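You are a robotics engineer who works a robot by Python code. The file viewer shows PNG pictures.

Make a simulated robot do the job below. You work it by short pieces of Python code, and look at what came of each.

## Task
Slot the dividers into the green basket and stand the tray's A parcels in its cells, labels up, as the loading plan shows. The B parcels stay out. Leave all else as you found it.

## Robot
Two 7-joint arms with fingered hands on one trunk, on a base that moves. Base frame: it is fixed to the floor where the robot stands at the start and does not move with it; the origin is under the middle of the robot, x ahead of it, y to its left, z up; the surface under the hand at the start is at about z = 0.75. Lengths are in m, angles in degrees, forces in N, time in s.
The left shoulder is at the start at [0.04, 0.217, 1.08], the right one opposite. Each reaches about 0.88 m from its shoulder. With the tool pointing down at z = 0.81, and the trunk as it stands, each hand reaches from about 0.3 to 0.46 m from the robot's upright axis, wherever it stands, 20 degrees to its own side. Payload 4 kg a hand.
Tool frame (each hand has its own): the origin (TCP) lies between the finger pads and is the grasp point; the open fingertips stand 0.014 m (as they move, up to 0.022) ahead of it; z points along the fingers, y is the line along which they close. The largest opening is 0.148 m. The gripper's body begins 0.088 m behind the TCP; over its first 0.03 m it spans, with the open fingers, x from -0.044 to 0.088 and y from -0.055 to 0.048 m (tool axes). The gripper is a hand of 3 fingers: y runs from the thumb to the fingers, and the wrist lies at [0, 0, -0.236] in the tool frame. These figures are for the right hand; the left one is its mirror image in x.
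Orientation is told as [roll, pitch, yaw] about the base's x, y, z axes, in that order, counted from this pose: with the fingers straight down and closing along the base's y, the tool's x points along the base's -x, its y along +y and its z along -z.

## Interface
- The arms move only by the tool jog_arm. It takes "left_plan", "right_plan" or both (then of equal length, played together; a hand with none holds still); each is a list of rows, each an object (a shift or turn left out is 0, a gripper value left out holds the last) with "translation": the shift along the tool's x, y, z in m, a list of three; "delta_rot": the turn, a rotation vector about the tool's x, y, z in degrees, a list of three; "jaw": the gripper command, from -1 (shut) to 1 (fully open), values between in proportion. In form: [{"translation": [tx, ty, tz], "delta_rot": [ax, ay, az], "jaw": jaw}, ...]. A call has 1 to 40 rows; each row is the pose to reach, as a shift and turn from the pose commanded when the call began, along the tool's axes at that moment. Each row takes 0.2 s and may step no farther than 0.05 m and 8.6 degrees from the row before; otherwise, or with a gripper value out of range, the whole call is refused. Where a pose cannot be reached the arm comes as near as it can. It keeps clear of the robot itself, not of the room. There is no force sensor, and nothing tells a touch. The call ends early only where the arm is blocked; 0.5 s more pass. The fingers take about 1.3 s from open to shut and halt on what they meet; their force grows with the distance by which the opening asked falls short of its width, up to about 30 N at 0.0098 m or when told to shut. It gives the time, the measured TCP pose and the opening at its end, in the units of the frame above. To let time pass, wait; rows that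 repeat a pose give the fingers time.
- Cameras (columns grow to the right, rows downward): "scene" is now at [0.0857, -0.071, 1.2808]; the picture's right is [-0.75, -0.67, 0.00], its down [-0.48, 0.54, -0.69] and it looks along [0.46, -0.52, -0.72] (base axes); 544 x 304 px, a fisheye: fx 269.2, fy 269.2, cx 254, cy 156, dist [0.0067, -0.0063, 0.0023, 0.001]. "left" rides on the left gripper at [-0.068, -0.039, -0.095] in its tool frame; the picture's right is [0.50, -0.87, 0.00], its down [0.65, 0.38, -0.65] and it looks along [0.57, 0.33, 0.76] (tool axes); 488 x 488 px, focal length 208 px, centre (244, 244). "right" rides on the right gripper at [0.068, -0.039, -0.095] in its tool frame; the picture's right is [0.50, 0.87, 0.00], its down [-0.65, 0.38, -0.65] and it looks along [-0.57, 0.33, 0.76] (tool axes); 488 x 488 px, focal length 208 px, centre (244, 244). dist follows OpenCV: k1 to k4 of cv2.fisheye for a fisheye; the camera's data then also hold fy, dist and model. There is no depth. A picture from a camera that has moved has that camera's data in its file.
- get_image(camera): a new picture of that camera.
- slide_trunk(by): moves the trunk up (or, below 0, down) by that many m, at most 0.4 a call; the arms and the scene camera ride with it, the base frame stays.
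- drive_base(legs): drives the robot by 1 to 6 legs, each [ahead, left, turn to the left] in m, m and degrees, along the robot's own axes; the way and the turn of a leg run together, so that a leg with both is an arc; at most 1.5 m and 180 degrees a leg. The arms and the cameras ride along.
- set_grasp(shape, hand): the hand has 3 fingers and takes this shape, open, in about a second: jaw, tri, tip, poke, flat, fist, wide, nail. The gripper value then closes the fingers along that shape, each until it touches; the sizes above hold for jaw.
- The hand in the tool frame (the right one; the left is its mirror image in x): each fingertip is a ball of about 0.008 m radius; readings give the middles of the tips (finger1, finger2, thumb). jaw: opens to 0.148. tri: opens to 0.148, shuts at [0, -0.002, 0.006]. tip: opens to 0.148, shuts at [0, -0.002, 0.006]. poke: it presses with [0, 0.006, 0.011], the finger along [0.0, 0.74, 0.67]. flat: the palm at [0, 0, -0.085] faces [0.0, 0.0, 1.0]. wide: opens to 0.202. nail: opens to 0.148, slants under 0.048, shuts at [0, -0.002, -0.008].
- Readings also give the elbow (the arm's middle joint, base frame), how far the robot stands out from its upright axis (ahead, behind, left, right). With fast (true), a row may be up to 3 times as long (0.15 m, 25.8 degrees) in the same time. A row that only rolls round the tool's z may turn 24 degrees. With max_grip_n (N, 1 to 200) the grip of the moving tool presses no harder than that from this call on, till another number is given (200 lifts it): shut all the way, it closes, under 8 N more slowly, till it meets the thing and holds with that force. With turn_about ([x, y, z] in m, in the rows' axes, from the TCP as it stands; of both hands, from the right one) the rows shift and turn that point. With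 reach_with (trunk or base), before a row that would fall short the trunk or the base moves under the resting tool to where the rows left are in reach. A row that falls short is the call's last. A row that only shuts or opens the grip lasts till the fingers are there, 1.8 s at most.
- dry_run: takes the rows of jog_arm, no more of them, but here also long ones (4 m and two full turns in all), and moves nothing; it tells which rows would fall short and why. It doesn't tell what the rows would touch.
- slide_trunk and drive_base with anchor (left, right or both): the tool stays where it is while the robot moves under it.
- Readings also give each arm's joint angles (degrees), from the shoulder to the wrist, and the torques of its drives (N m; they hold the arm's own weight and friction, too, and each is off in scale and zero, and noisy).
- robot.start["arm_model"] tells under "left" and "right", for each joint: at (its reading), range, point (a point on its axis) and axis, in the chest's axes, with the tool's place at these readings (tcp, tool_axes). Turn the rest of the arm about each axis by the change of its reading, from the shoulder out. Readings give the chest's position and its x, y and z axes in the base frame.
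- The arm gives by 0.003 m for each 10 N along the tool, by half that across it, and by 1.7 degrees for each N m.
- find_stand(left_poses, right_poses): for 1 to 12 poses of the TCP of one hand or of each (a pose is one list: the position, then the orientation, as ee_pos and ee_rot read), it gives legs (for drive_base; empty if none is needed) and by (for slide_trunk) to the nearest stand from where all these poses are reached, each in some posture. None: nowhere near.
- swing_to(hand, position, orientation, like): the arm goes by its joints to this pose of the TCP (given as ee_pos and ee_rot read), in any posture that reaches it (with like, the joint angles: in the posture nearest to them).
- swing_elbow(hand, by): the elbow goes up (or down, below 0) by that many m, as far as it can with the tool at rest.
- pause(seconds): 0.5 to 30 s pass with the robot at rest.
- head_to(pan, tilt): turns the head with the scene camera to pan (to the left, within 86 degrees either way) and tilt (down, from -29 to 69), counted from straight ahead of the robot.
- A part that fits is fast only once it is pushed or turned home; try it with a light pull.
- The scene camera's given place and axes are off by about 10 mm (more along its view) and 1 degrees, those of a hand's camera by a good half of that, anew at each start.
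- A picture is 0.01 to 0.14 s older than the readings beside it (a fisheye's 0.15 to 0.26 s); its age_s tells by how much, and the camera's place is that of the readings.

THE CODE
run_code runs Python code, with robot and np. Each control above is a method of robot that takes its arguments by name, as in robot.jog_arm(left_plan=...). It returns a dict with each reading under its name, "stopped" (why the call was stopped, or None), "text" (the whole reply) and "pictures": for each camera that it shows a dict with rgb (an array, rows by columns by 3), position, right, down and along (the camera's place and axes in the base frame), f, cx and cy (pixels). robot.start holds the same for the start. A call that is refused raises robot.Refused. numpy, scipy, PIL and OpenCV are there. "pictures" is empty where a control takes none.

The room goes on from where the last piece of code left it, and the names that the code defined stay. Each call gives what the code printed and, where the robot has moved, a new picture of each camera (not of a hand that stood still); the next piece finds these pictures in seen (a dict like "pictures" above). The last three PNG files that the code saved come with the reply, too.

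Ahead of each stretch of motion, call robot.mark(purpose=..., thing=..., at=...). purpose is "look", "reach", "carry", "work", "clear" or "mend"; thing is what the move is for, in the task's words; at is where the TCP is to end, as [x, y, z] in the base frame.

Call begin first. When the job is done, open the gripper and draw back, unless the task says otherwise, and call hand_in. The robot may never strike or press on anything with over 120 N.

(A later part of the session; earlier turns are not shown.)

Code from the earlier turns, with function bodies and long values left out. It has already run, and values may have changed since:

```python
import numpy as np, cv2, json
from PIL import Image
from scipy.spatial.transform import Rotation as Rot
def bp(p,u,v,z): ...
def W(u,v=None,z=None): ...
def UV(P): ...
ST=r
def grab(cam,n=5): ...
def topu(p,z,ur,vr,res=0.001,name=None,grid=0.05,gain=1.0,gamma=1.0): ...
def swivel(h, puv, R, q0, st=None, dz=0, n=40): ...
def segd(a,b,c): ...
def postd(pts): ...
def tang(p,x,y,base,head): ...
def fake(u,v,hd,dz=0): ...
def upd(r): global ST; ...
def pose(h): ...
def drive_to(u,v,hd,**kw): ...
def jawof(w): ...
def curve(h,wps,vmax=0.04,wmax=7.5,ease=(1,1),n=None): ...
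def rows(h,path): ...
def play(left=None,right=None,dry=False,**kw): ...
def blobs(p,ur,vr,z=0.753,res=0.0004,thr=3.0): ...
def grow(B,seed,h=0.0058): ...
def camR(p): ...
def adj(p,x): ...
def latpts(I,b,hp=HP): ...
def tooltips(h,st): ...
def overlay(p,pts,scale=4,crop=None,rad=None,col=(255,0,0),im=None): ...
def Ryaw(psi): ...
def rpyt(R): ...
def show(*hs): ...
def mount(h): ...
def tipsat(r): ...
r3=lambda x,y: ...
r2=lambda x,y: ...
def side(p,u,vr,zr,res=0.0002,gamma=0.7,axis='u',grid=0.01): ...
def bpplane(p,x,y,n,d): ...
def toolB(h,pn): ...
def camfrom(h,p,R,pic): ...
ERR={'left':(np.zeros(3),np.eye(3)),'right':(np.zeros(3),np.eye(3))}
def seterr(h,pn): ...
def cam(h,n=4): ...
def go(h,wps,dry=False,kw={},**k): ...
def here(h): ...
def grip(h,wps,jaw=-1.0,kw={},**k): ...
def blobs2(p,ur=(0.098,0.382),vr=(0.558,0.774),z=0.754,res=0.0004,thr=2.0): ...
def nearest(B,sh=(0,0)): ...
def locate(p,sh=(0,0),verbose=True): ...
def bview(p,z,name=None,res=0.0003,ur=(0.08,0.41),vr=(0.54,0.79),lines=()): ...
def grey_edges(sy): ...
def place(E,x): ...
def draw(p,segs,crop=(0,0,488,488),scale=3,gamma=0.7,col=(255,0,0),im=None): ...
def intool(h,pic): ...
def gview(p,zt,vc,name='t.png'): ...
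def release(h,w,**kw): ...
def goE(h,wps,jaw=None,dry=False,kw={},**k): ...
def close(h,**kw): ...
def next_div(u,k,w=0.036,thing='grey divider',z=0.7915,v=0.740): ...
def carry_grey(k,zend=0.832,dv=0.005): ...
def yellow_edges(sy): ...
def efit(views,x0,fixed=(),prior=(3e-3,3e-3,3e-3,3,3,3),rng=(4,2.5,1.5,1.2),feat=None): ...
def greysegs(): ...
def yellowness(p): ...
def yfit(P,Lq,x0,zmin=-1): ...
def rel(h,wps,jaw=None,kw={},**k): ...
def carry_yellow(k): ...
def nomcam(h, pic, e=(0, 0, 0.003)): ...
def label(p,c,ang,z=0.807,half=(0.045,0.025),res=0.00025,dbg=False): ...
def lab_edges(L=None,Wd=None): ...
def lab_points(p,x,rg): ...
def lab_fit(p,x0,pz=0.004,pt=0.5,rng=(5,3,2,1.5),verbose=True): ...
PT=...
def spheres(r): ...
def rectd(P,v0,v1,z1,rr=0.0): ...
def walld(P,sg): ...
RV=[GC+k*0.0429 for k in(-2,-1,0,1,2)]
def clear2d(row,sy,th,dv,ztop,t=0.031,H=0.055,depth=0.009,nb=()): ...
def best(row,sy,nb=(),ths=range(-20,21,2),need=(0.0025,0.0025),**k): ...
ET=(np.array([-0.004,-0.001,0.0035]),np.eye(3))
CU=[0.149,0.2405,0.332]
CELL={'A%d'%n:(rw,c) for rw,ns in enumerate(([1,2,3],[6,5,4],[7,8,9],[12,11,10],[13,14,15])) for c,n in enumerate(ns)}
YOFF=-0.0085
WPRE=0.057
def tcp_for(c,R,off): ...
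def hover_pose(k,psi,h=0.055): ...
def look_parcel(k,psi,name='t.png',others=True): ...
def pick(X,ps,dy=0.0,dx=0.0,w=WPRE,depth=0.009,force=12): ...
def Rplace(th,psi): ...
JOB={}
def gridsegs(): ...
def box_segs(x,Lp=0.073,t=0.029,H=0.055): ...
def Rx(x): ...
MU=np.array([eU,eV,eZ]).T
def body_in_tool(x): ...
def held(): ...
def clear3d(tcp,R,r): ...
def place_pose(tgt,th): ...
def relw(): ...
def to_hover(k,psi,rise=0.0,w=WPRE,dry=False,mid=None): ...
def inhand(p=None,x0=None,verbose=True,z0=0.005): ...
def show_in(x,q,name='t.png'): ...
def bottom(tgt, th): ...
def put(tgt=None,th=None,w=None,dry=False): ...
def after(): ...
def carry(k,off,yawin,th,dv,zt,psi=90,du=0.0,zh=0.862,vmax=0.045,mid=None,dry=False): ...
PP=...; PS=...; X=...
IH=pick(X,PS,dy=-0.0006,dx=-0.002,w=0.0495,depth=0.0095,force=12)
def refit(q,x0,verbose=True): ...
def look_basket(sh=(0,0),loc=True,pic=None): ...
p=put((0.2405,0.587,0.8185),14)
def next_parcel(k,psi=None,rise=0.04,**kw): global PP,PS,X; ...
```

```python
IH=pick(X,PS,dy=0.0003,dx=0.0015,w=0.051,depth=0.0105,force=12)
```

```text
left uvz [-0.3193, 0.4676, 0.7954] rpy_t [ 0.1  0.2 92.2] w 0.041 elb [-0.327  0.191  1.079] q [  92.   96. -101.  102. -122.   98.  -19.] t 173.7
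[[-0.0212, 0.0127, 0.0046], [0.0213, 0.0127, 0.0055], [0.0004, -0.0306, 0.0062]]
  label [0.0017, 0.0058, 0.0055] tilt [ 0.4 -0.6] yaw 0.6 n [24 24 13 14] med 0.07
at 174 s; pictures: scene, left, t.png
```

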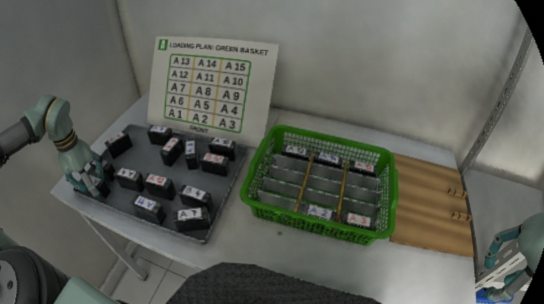

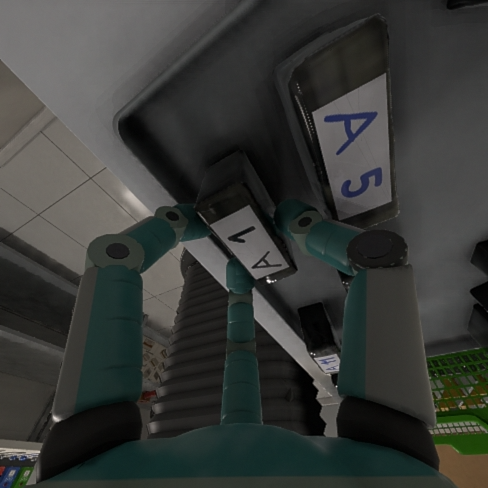

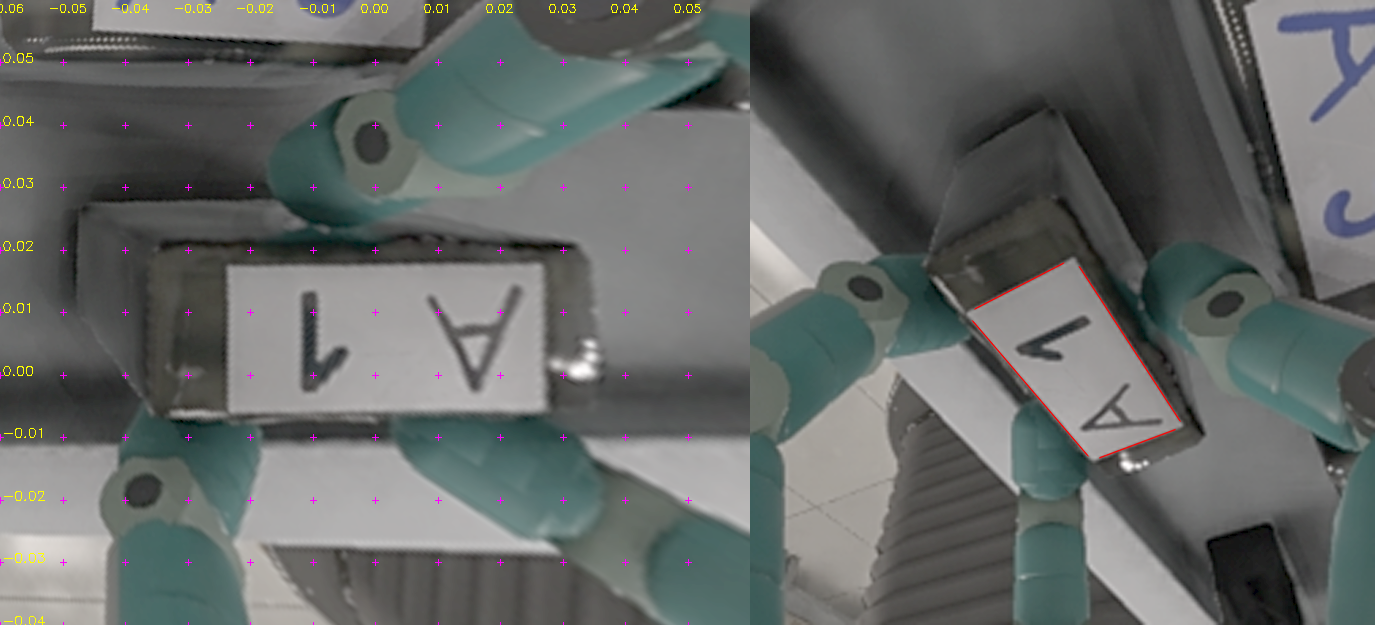

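```python
def place_pose(tgt,th):
    x=JOB['x'].copy(); x[4]=np.sign(x[4]+1)*max(abs(x[4]+1)-0.5,0)   # the label fits read about 1 degree of pitch too low
    c,Rb=body_in_tool(x); yaw=0 if abs(JOB['psi']-90)<45 else 180
    Rt=Rot.from_euler('x',-th,degrees=True).as_matrix()@Rot.from_euler('z',yaw,degrees=True).as_matrix()
    Q=Rt@Rb.T; return np.array(tgt)-Q@c,MU@Q@MU.T@Ryaw(90)
EL=(np.array([-0.0065,-0.003,0.0025]),np.eye(3))
if carry('A1',off=(-0.0005,-0.0085,-0.0065),yawin=0.0,th=10,dv=0.0075,zt=0.821):
    JOB.update(bo=(-0.002,0.0013,0.0),x=IH,H=0.050)
    p=look_basket()
    for tg,th in(((0.149,0.5875,0.822),14),((0.149,0.587,0.8205),14),((0.149,0.587,0.821),13)):
        print(tg,th); put(tg,th,dry=True)
```

```text
left uvz [0.158, 0.5801, 0.8527] rpy_t [10.  -0.2 89.8] w 0.0371 elb [-0.102  0.524  1.062] q [  84.   29.  -82.  105. -126.  122.   36.] t 178.3
locate: n 141 of 148 rms 0.26 shift mm [ 1.6   -0.256 -1.067] deg [ 0.264 -0.257 -0.011] i -21.0 21.0 j -17.0 9.0
left tool in basket frame [0.1535, 0.5773, 0.8542] [ 9.73  0.06 89.84] err mm [-4.533 -2.88   1.484] [ 0.264 -0.257 -0.011]
  label [0.0011, 0.0079, 0.0068] tilt [-3.6 -2. ] yaw 0.5 n [22 24 13  2] med 0.1
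  in-hand change mm/deg [-0.6  2.1  1.3] [-4.  -1.4 -0.1] [[-0.0121, 0.0116, 0.0035], [0.0111, 0.0102, 0.0017], [0.0004, -0.0306, 0.0062]]
  held [0.1526, 0.5875, 0.8592, -13.3121, -1.9718, 0.5091] target [0.149, 0.5869, 0.821]
(0.149, 0.5875, 0.822) 14
  tcp [0.1498, 0.5772, 0.8171] [10.4 -0.4 89.4] w 0.0467 clear {'wall': 1.6, 'side': 13.7, 'div': 2.9} bottom centre dv -4.0 z above floor 15.2; at divider top gaps front 5.7 back 3.4
(0.149, 0.587, 0.8205) 14
  tcp [0.1498, 0.5767, 0.8156] [10.4 -0.4 89.4] w 0.0467 clear {'wall': 0.9, 'side': 13.3, 'div': 1.3} bottom centre dv -4.5 z above floor 13.7; at divider top gaps front 5.6 back 3.5
(0.149, 0.587, 0.821) 13
  tcp [0.1498, 0.5768, 0.8159] [ 9.4 -0.4 89.4] w 0.0467 clear {'wall': 0.7, 'side': 13.3, 'div': 2.2} bottom centre dv -3.6 z above floor 14.2; at divider top gaps front 6.1 back 3.2
at 178 s; pictures: scene, left, t.png
```

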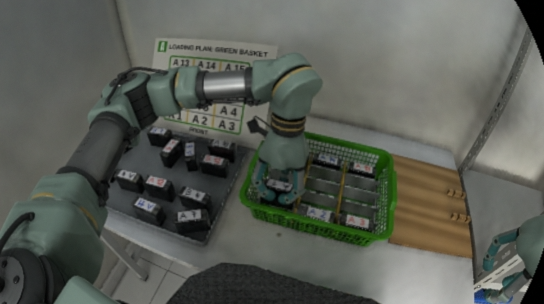

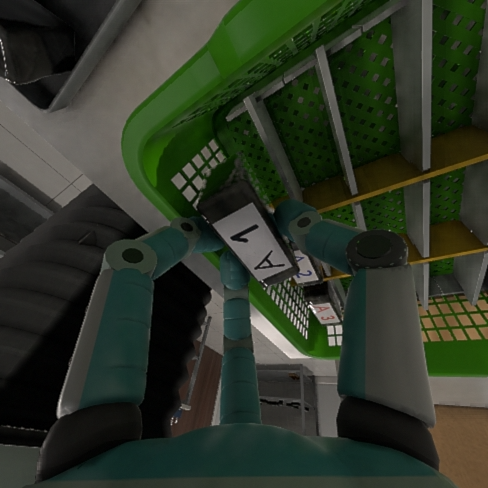

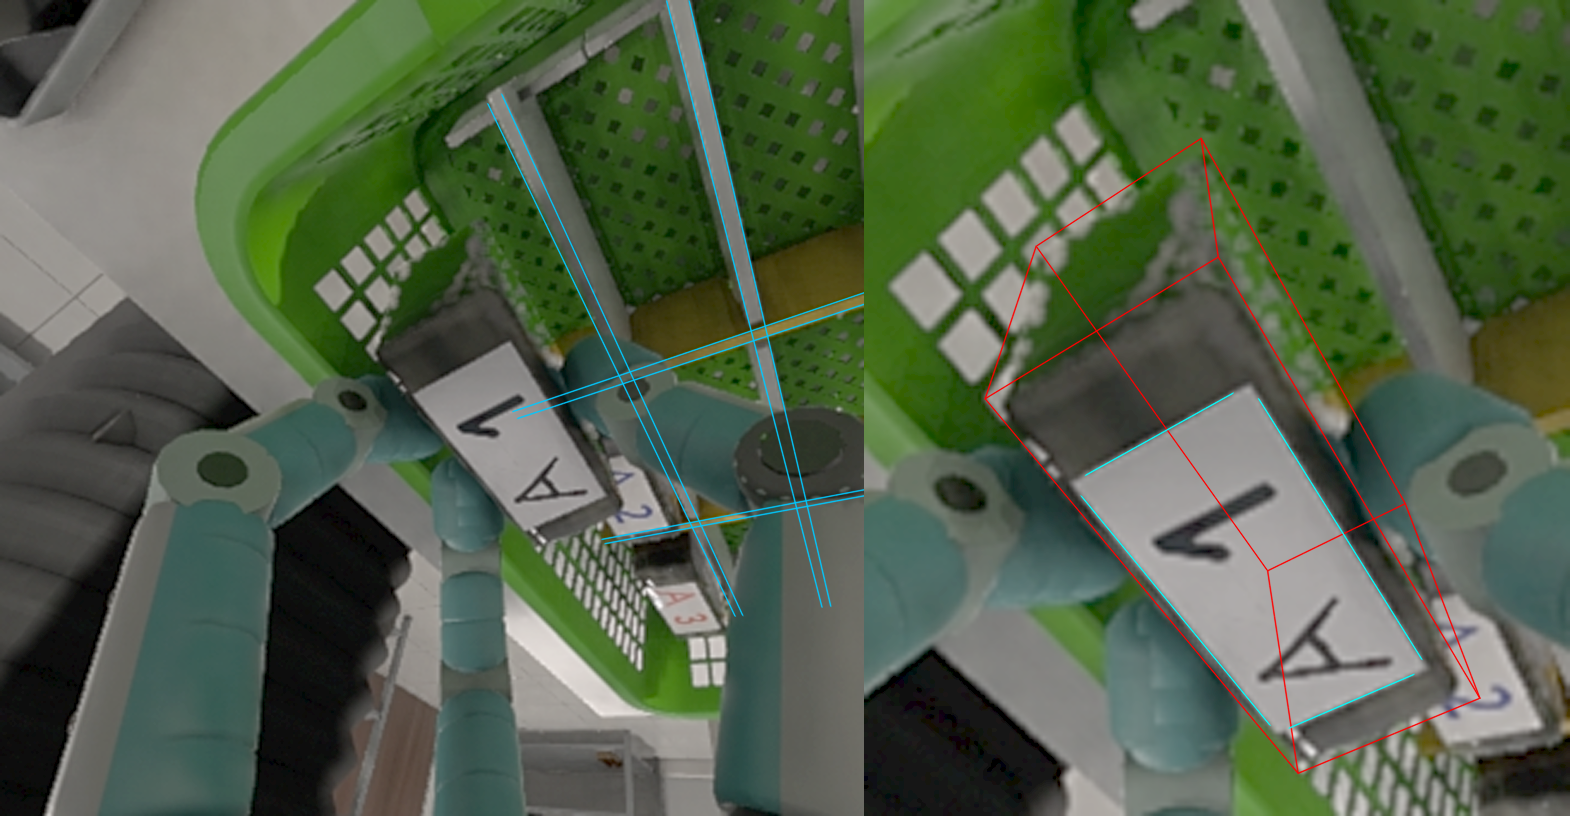

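```python
p=put((0.150,0.5877,0.8222),14.5)
```

```text
tcp [0.1508, 0.5774, 0.8174] [10.9 -0.4 89.4] w 0.0467 clear {'wall': 2.0, 'side': 14.8, 'div': 3.0} bottom centre dv -4.2 z above floor 15.4; at divider top gaps front 5.6 back 3.4
left uvz [0.1534, 0.5815, 0.8152] rpy_t [11.3 -0.8 89.4] w 0.0371 elb [-0.101  0.519  1.042] q [  81.   29.  -85.  103. -127.  119.   35.] t 179.8
left uvz [0.1535, 0.5815, 0.8154] rpy_t [11.3 -0.8 89.4] w 0.0483 elb [-0.104  0.523  1.041] q [  81.   29.  -84.  103. -127.  119.   35.] t 181.2
locate: n 82 of 87 rms 0.33 shift mm [ 0.334 -0.324  1.551] deg [-0.009  0.131  0.067] i -21.0 7.0 j -10.0 10.0
  label [0.154, 0.577, 0.8036] tilt [ 0.6 -0.5] yaw 3.3 n [24 21 11 10] med 0.07
  cell 0.149 0.5794
at 181 s; pictures: scene, left, t0.png
```

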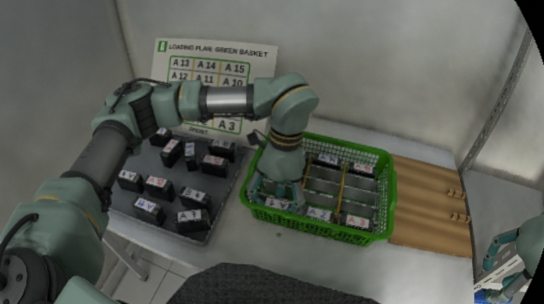

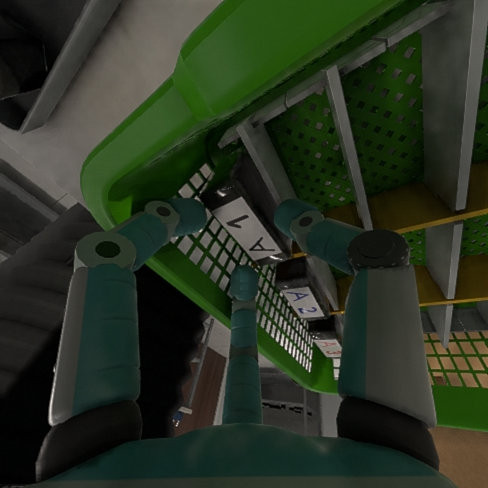

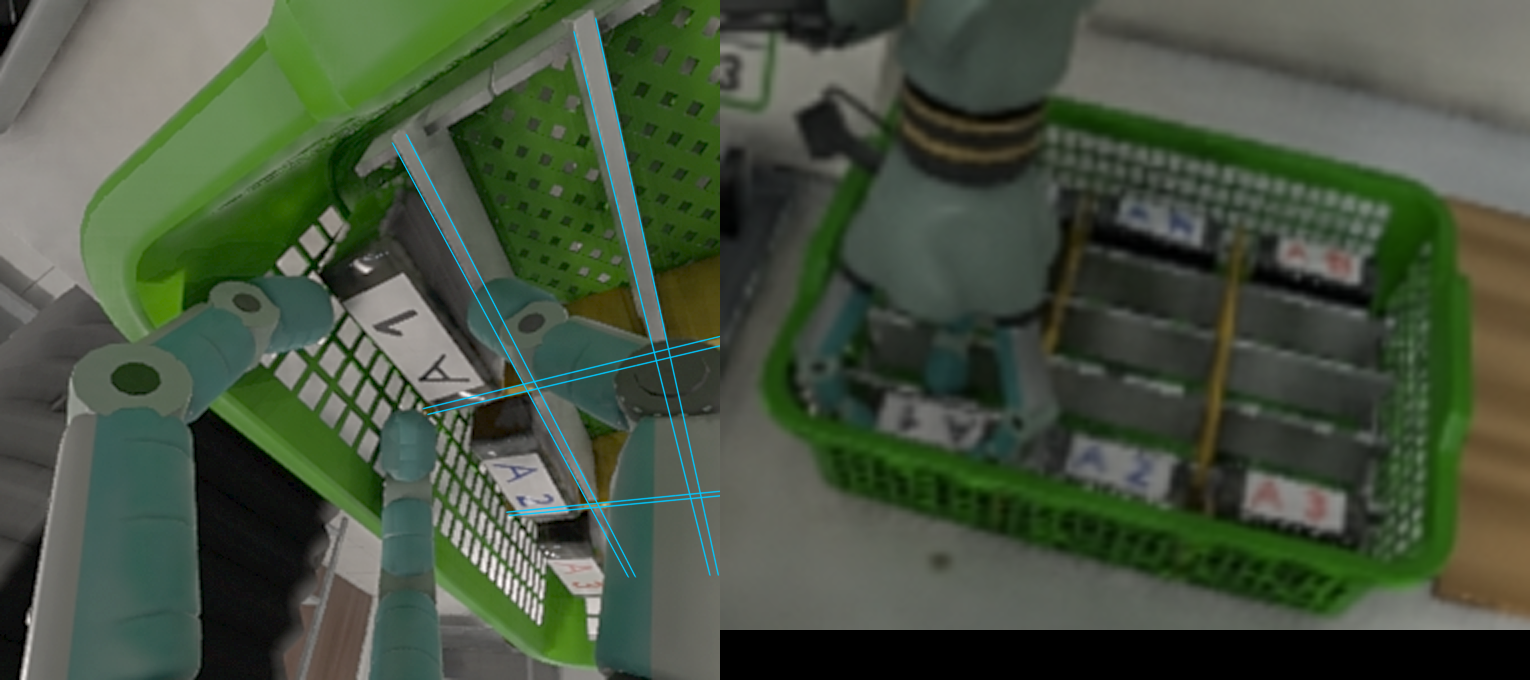

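```python
PT['A6']=(-0.366,0.63,0.81,58)
for psi in (148,-32):
    print(psi,to_hover('A6',psi,rise=0.04,dry=True)[:400])
print([ (j['range']) for j in robot.start['arm_model']['left']['joints']] if 'joints' in robot.start['arm_model']['left'] else robot.start['arm_model']['left'].keys())
s=grab('scene',5); a=topu(s,0.81,(-0.45,0.05),(0.42,0.78),0.0004,None,0.05,gamma=0.7); Image.fromarray(a).save('t.png')
```

```text
148 every row is in reach
left fingertips at the last pose, as now bent (base frame): [[0.686, 0.093, 0.855], [0.72, 0.044, 0.855], [0.741, 0.096, 0.855]]
-32 every row is in reach
left fingertips at the last pose, as now bent (base frame): [[0.758, 0.074, 0.855], [0.725, 0.123, 0.855], [0.704, 0.071, 0.855]]
dict_keys(['at', 'range', 'point', 'axis', 'slides', 'tcp', 'tool_axes'])
at 181 s; pictures: scene, t.png
```

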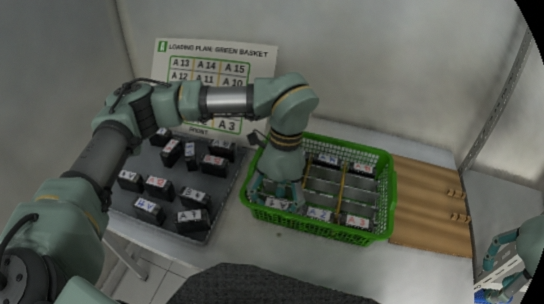

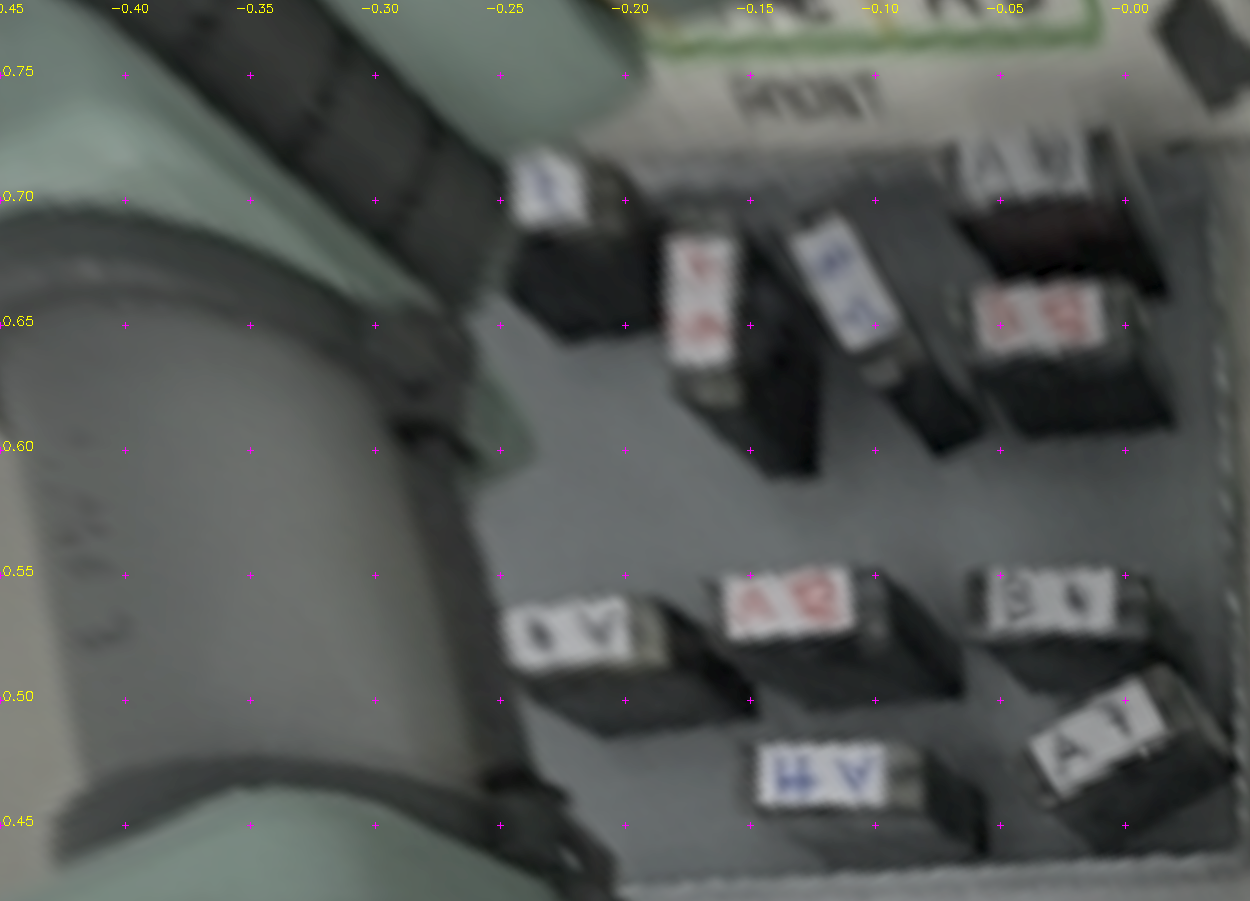

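```python
pc=camfrom('left',W(-0.2429,0.6448,0.8556),Ryaw(91.9),grab('left',1))
for z in (0.806,0.812):
    a=UV(bp(pc,39.7,42.9,z)); b=UV(bp(pc,144.4,26,z)); d=(b-a)[:2]; L=np.linalg.norm(d); d/=L
    c=(a+b)[:2]/2+np.array([-d[1],d[0]])*0.01175
    print(z,c,L,np.degrees(np.arctan2(d[1],d[0])))
print(robot.start['arm_model']['left']['range'])
```

```text
0.806 [-0.368  0.628] 0.05329891207072533 68.0447853657147
0.812 [-0.366  0.631] 0.0510484580088384 68.04478536571483
[[-66.0, 170.0], [-23.0, 147.0], [-147.0, 147.0], [2.0, 144.0], [-164.0, 164.0], [-164.0, 164.0], [-172.0, 172.0]]
at 181 s; pictures: none, as the robot has not moved
```

```python
def to_hover(k,psi,rise=0.0,w=WPRE,dry=False,mid=None,dv=0.0,h=0.055):
    hp=hover_pose(k,psi,h); h0=here('left'); R0=pose('left')[1]; a0=rpyt(R0)[2] if mid is None else mid
    if not dry: robot.mark(purpose='reach',thing='parcel '+k,at=W(tcp_for(PT[k],Ryaw(psi),(0,YOFF,-0.003))).tolist())
    D=np.linalg.norm(hp[:2]-h0[:2]); Pi=lambda f,z:np.r_[h0[:2]+(hp[:2]-h0[:2])*f,z]; E=ERR['left']
    wp=[]
    if rise: wp.append((Pi(0,h0[2]+rise)+[0,dv,0],None,None,E))
    fe=min(0.9,max(0.6,(h0[0]-0.0)/(h0[0]-hp[0])))
    wp+=[(Pi(min(0.15,0.025/D),0.895)+[0,dv,0],None,None,E),(Pi(0.45,0.912),a0+(psi-a0)*0.5,jawof(w),E),(Pi(max(fe,0.85),0.893),a0+(psi-a0)*0.93,None,ET),(hp,psi,None,ET)]
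    return goE('left',wp,vmax=0.045,wmax=8,ease=(1,1.5),dry=dry)
PT['A6']=(-0.366,0.631,0.812,68)
next_parcel('A6',dv=0.003)
```

```text
left uvz [-0.3516, 0.6301, 0.8634] rpy_t [  0.    0.1 157.8] w 0.055 elb [-0.288  0.356  1.089] q [  89.   69.  -85.   61. -129.  113.   24.] t 185.5
  label [-0.3646, 0.6359, 0.8129] tilt [1.5 0. ] yaw 67.8 n [24 24 14 14] med 0.06
  was (-0.366, 0.631, 0.812, 68) tcp [-0.3556, 0.6291, 0.8669]
at 186 s; pictures: scene, left, t.png
```

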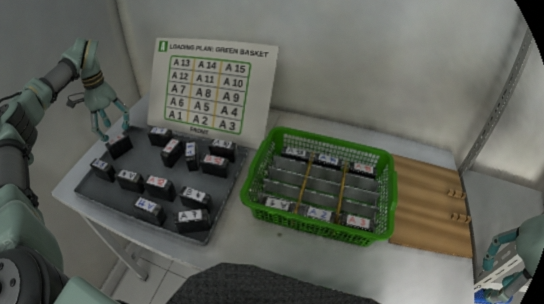

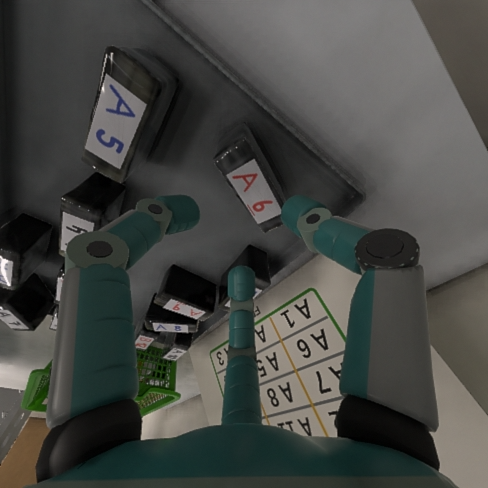

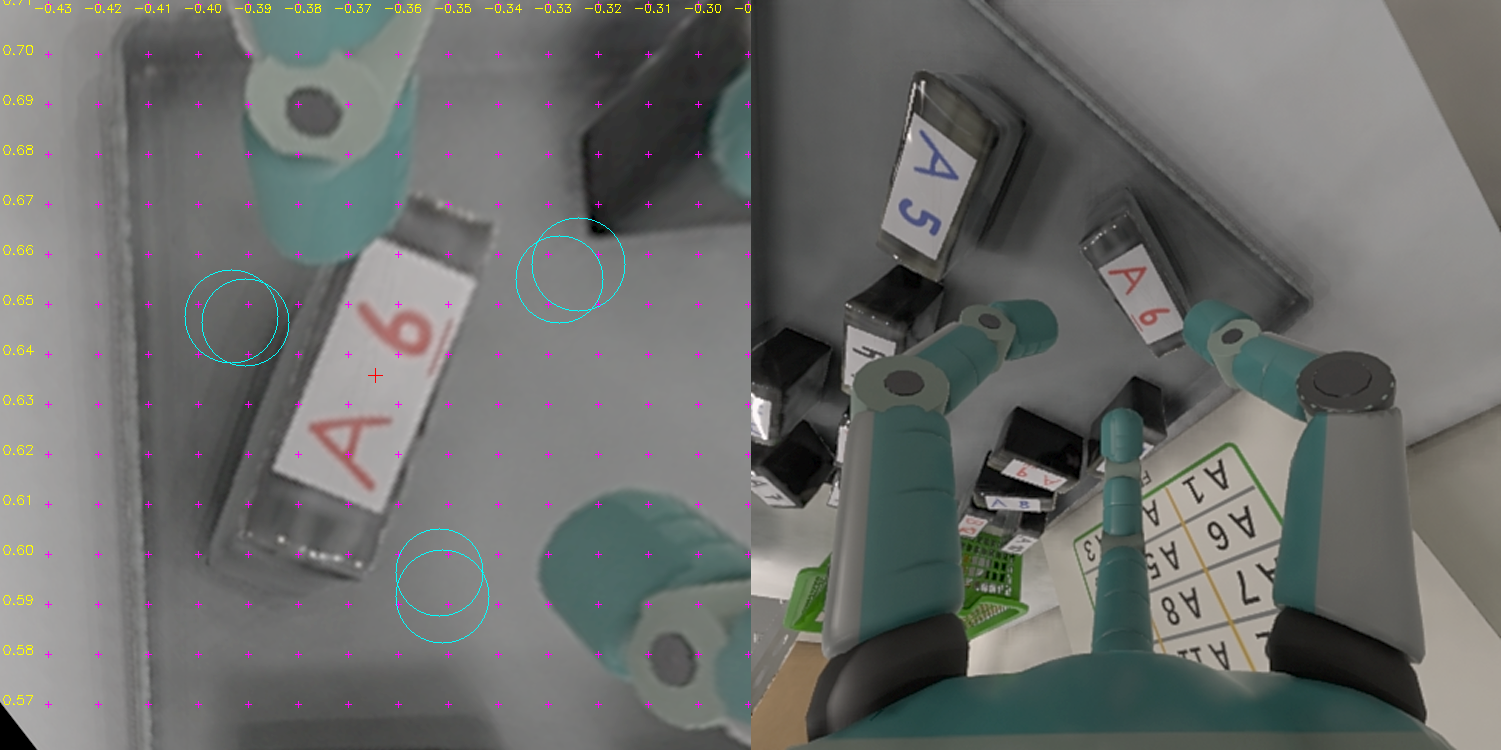

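```python
IH=pick(X,PS,dy=0.001,dx=0.002,w=0.055,depth=0.0095,force=12)
```

```text
left uvz [-0.3562, 0.6308, 0.8061] rpy_t [  0.    0.1 157.8] w 0.0407 elb [-0.289  0.358  1.066] q [  80.   68.  -82.   59. -125.  104.   27.] t 188.1
[[-0.0198, 0.0131, 0.0046], [0.0192, 0.0117, 0.0047], [-0.0002, -0.0315, 0.0064]]
  label [0.0035, 0.0067, 0.0038] tilt [ 0.2 -0.5] yaw -1.0 n [23 23 14 14] med 0.08
at 188 s; pictures: scene, left, t.png
```

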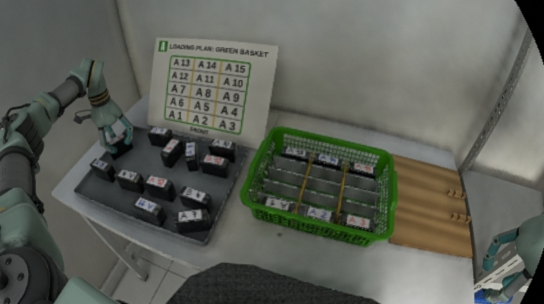

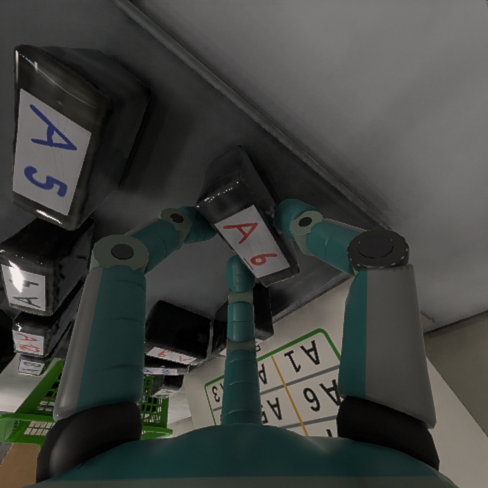

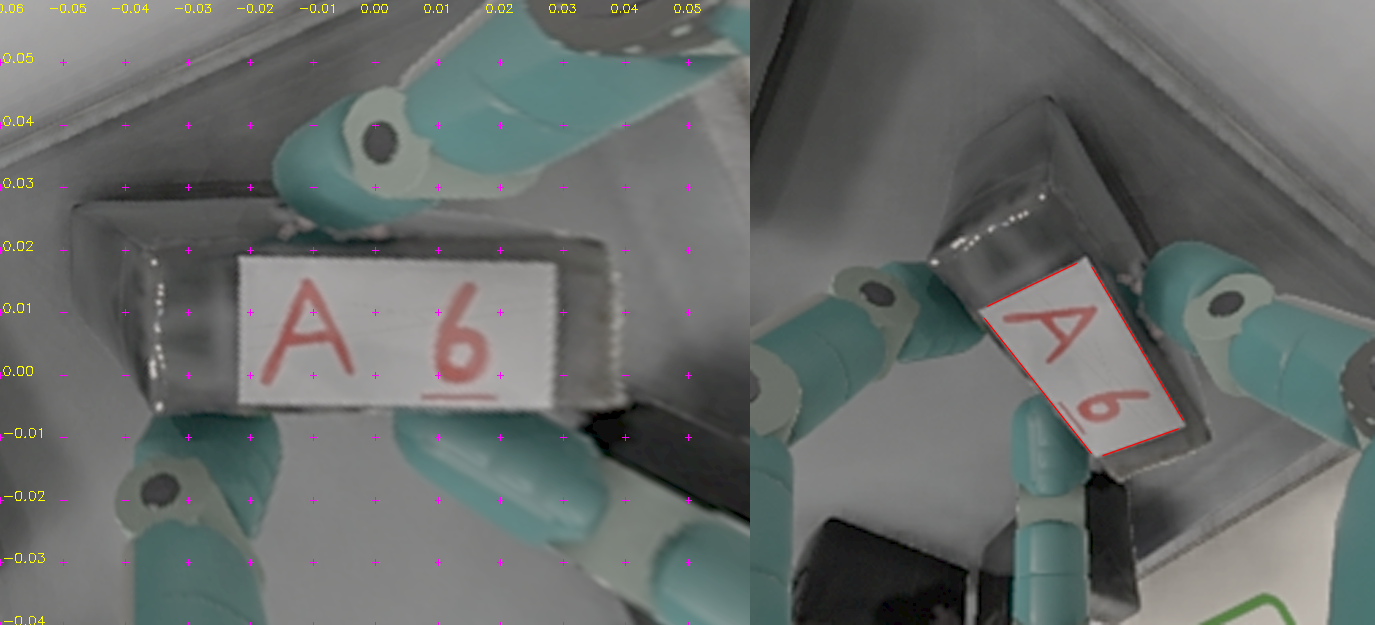

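```python
def best(ths,dvs=np.arange(-0.006,0.0061,0.0005),mc=2.0,mg=3.2,du=0.0,show=3):
    """lowest release pose with mc mm of room for the fingers and mg mm at the dividers"""
    rw,c=CELL[JOB['k']]; w=relw(); H=JOB['H']; t=JOB.get('t',0.029)/2; out=[]
    for th in ths:
        for dv in dvs:
            for z in np.arange(0.7548+H+0.003,0.84,0.0005):
                tg=np.array([CU[c]+du,RV[rw]+dv,z]); a=np.radians(-th)
                vb=dv+H*np.sin(a); vd=dv+(z-0.7943)*np.tan(a)
                if 0.0195-abs(vd)-t/np.cos(a)<mg/1000 or 0.0195-abs(vb)-t*np.cos(a)<mg/1000: continue
                tc,R=place_pose(tg,th)
                if min(clear3d(tc,R,w/2+0.008).values())>=mc: out.append((round(z,4),abs(vb)+abs(vd),th,round(dv,4))); break
    out.sort()
    for o in out[:show]:
        tg=(CU[c]+du,RV[rw]+o[3],o[0]); print(np.round(tg,4).tolist(),o[2]); put(tg,o[2],dry=True)
    o=out[0]; return (CU[c]+du,RV[rw]+o[3],o[0]),o[2]
if carry('A6',off=(0.001,-0.009,-0.005),yawin=0.0,th=0,dv=0.002,zt=0.821):
    JOB.update(bo=(-0.0025,0.001,1.0),x=IH,H=0.055)
    p=look_basket()
    TG,TH=best([0,2,4,6])
```

```text
left uvz [0.1542, 0.619, 0.8547] rpy_t [ 0.1 -0.1 89.7] w 0.0376 elb [-0.108  0.518  1.068] q [  84.   30.  -82.  105. -134.  118.   36.] t 192.6
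locate: n 97 of 102 rms 0.2 shift mm [ 0.793 -0.652 -0.527] deg [ 0.36  -0.138  0.048] i -21.0 22.0 j -10.0 9.0
left tool in basket frame [0.1487, 0.6159, 0.8566] [-0.26  0.04 89.8 ] err mm [-5.45  -3.013  1.885] [ 0.36  -0.138  0.048]
  label [0.0032, 0.0095, 0.0039] tilt [-2.1 -2.2] yaw -1.6 n [12 23 13 14] med 0.08
  in-hand change mm/deg [-0.2  2.8  0.2] [-2.3 -1.7 -0.6] [[-0.0142, 0.009, 0.0041], [0.0137, 0.0087, 0.0028], [-0.0001, -0.0314, 0.0055]]
  held [0.1495, 0.6265, 0.8604, -1.8545, -2.203, -0.7991] target [0.149, 0.6243, 0.821]
[0.149, 0.6263, 0.8178] 6
  tcp [0.1483, 0.6155, 0.8147] [ 3.9 -0.7 90.5] w 0.045 clear {'wall': 37.2, 'side': 12.1, 'div': 3.3, 'A1': 2.1} bottom centre dv -1.7 z above floor 6.8; at divider top gaps front 6.5 back 3.4
[0.149, 0.6253, 0.8193] 4
  tcp [0.1483, 0.6146, 0.8158] [ 1.9 -0.7 90.6] w 0.045 clear {'wall': 35.8, 'side': 12.2, 'div': 5.5, 'A1': 2.0} bottom centre dv -0.8 z above floor 8.6; at divider top gaps front 6.2 back 3.7
[0.149, 0.6258, 0.8193] 4
  tcp [0.1483, 0.6151, 0.8158] [ 1.9 -0.7 90.6] w 0.045 clear {'wall': 36.3, 'side': 12.2, 'div': 5.5, 'A1': 2.3} bottom centre dv -0.3 z above floor 8.6; at divider top gaps front 6.7 back 3.2
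at 193 s; pictures: scene, left, t.png
```

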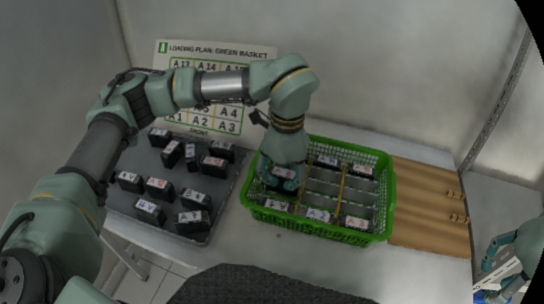

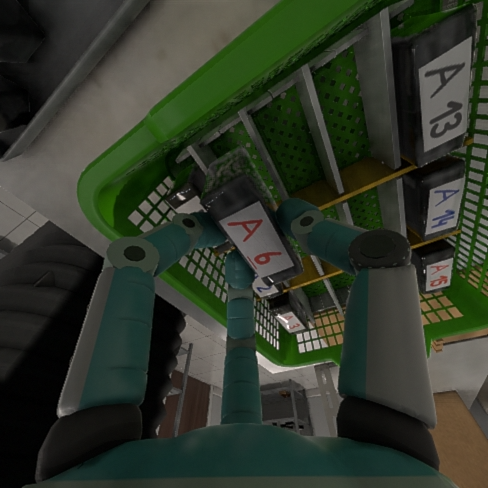

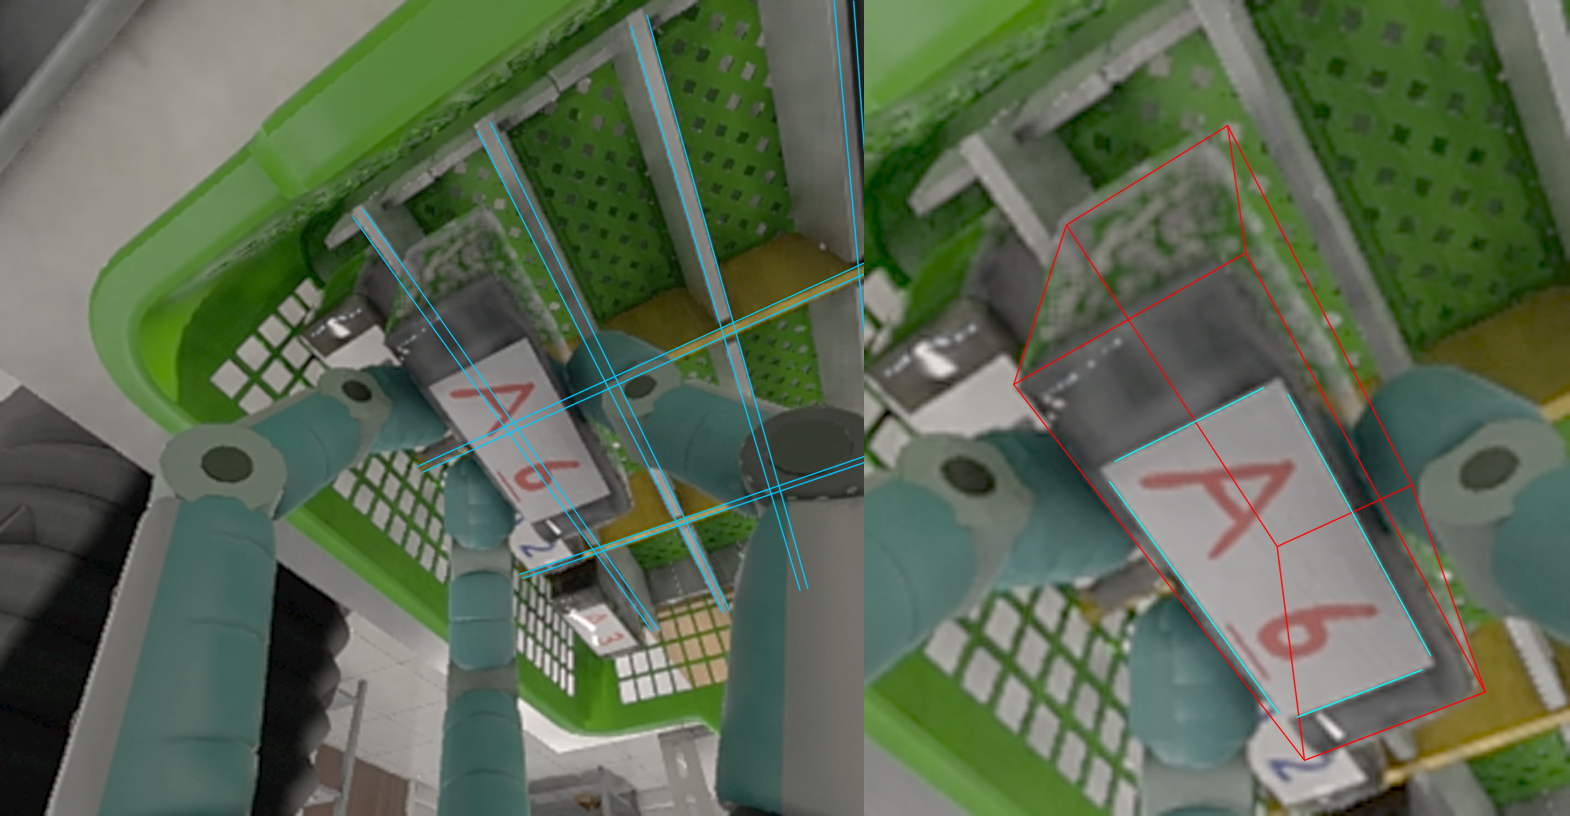

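```python
def relw():
    f=np.array(ST['left_fingertips']); return max(0.0468,2*((f[:2,1].mean()-f[2,1]+0.0055)/1.5-0.008))
p=put((0.1495,0.6253,0.8195),4)
```

```text
tcp [0.1488, 0.6146, 0.816] [ 1.9 -0.7 90.6] w 0.0468 clear {'wall': 35.5, 'side': 12.1, 'div': 5.7, 'A1': 1.8} bottom centre dv -0.8 z above floor 8.8; at divider top gaps front 6.2 back 3.7
left uvz [0.1554, 0.6175, 0.8145] rpy_t [ 2.1 -0.9 90.8] w 0.0376 elb [-0.103  0.521  1.039] q [  80.   29.  -84.  103. -135.  116.   37.] t 194.0
left uvz [0.1554, 0.6176, 0.815] rpy_t [ 2.  -0.7 90.8] w 0.0484 elb [-0.106  0.52   1.038] q [  80.   29.  -84.  103. -135.  116.   37.] t 195.4
locate: n 70 of 73 rms 0.2 shift mm [-0.451 -0.506 -0.445] deg [ 0.029 -0.144 -0.059] i -21.0 7.0 j -9.0 9.0
  label [0.1527, 0.6194, 0.8113] tilt [ 3.8 -0.8] yaw -0.2 n [23 19 14 12] med 0.07
  cell 0.149 0.6223
at 195 s; pictures: scene, left, t0.png
```

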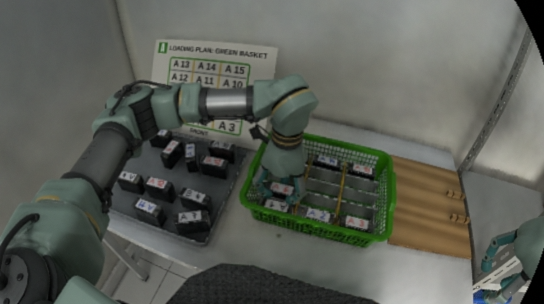

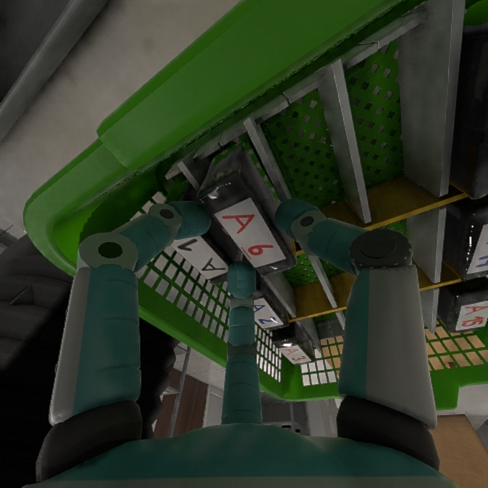

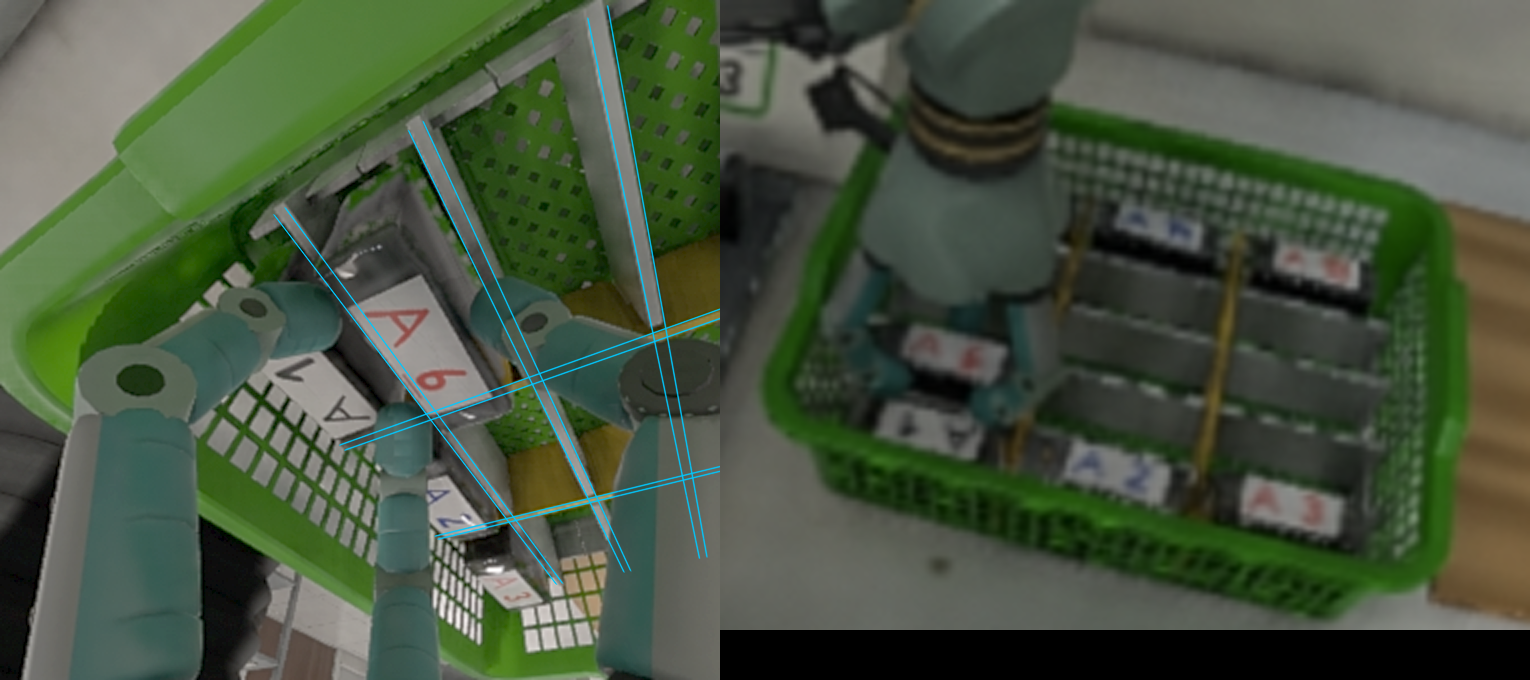

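```python
p=after(); x,q=inhand(p,np.array([0.003,0.005,-0.004,0,0,0,0])); show_in(x,q); print(ST['left_fingertips'])
```

```text
locate: n 72 of 75 rms 0.21 shift mm [-0.501 -0.44  -0.491] deg [ 0.015 -0.163 -0.077] i -21.0 7.0 j -9.0 9.0
  label [0.1527, 0.6194, 0.8113] tilt [ 3.8 -0.9] yaw -0.2 n [23 20 14 12] med 0.08
  cell 0.149 0.6223
  label [0.003, 0.0055, -0.0049] tilt [ 5.7 -1.1] yaw -1.1 n [23 19 14 12] med 0.08
[[-0.025, 0.016, 0.0051], [0.0246, 0.0148, 0.005], [-0.0001, -0.0314, 0.0055]]
at 195 s; pictures: t0.png, t.png
```

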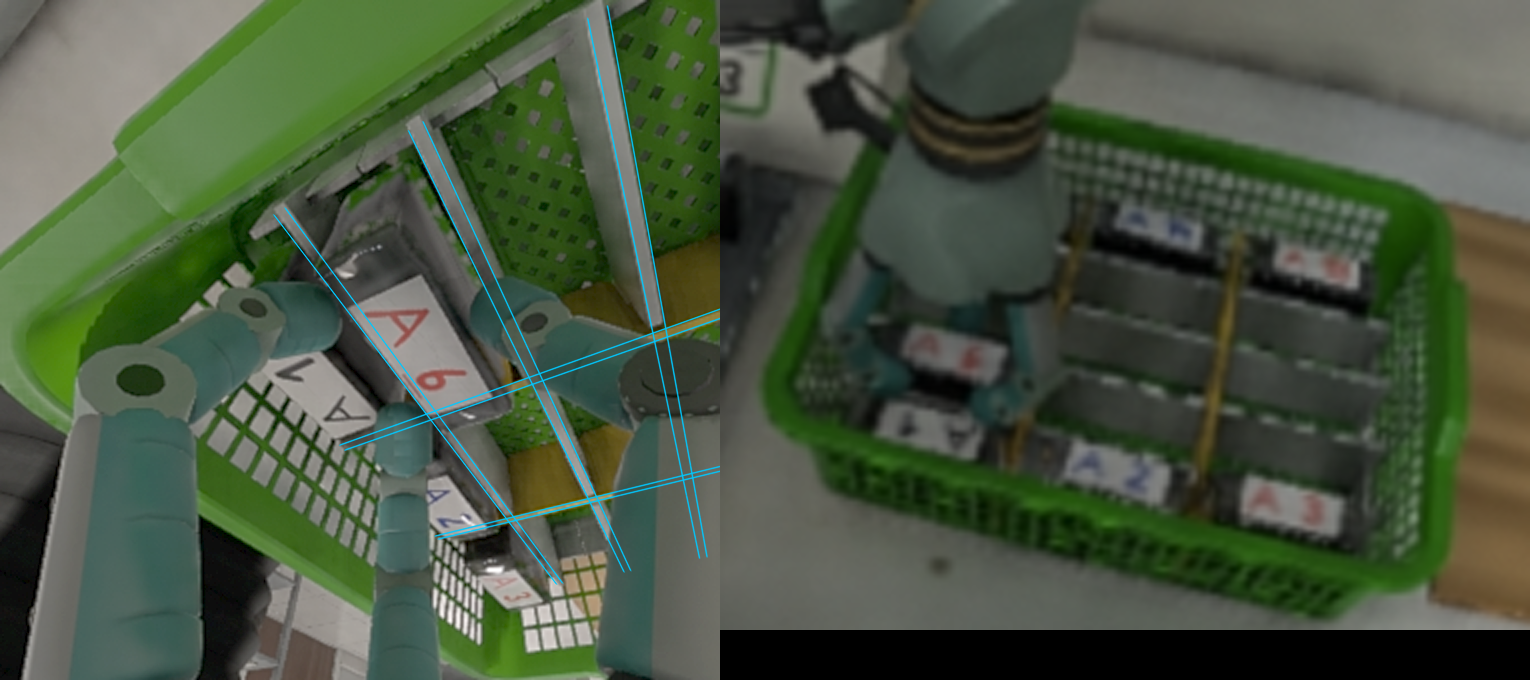

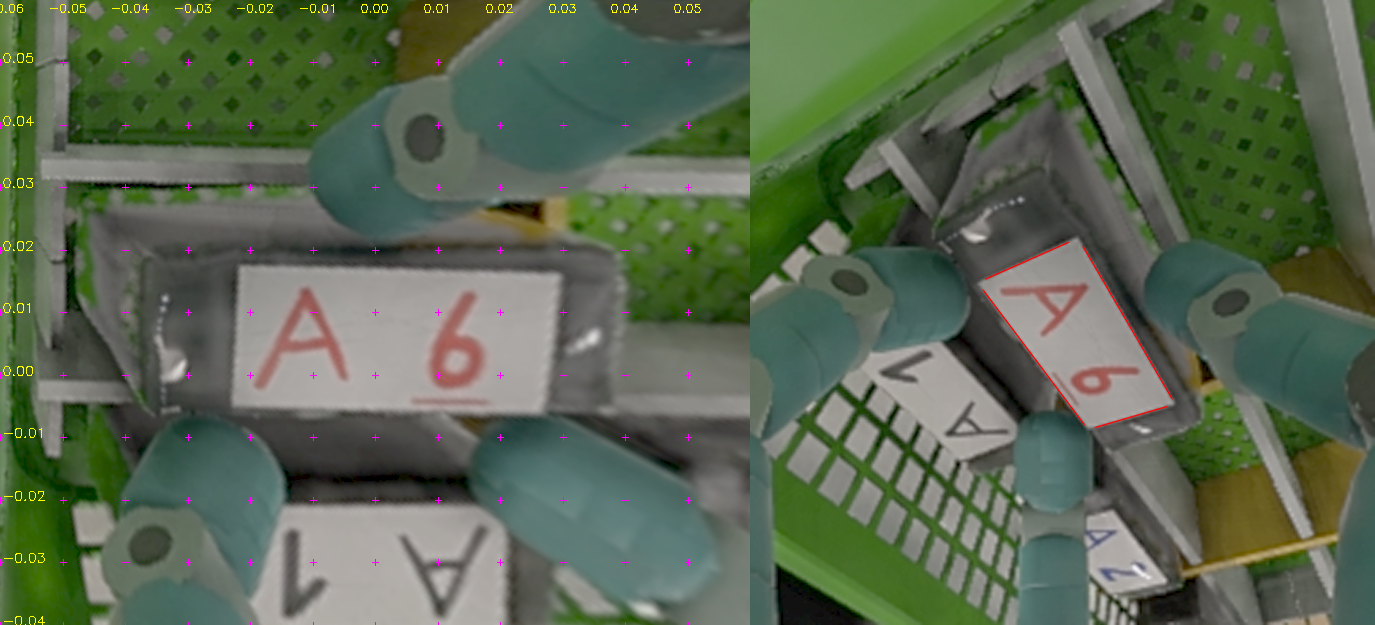

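```python
PT['A5']=(-0.345,0.531,0.807,-1)
next_parcel('A5')
```

```text
left uvz [-0.3403, 0.5245, 0.8584] rpy_t [ 0.4  0.1 88.8] w 0.0572 elb [-0.325  0.244  1.097] q [  90.   88.  -90.   89. -126.  110.  -34.] t 199.6
  label [-0.3439, 0.5295, 0.8087] tilt [ 0.2 -2. ] yaw -0.5 n [24 21 14 14] med 0.07
  was (-0.345, 0.531, 0.807, -1) tcp [-0.3443, 0.5235, 0.8619]
at 200 s; pictures: scene, left, t.png
```

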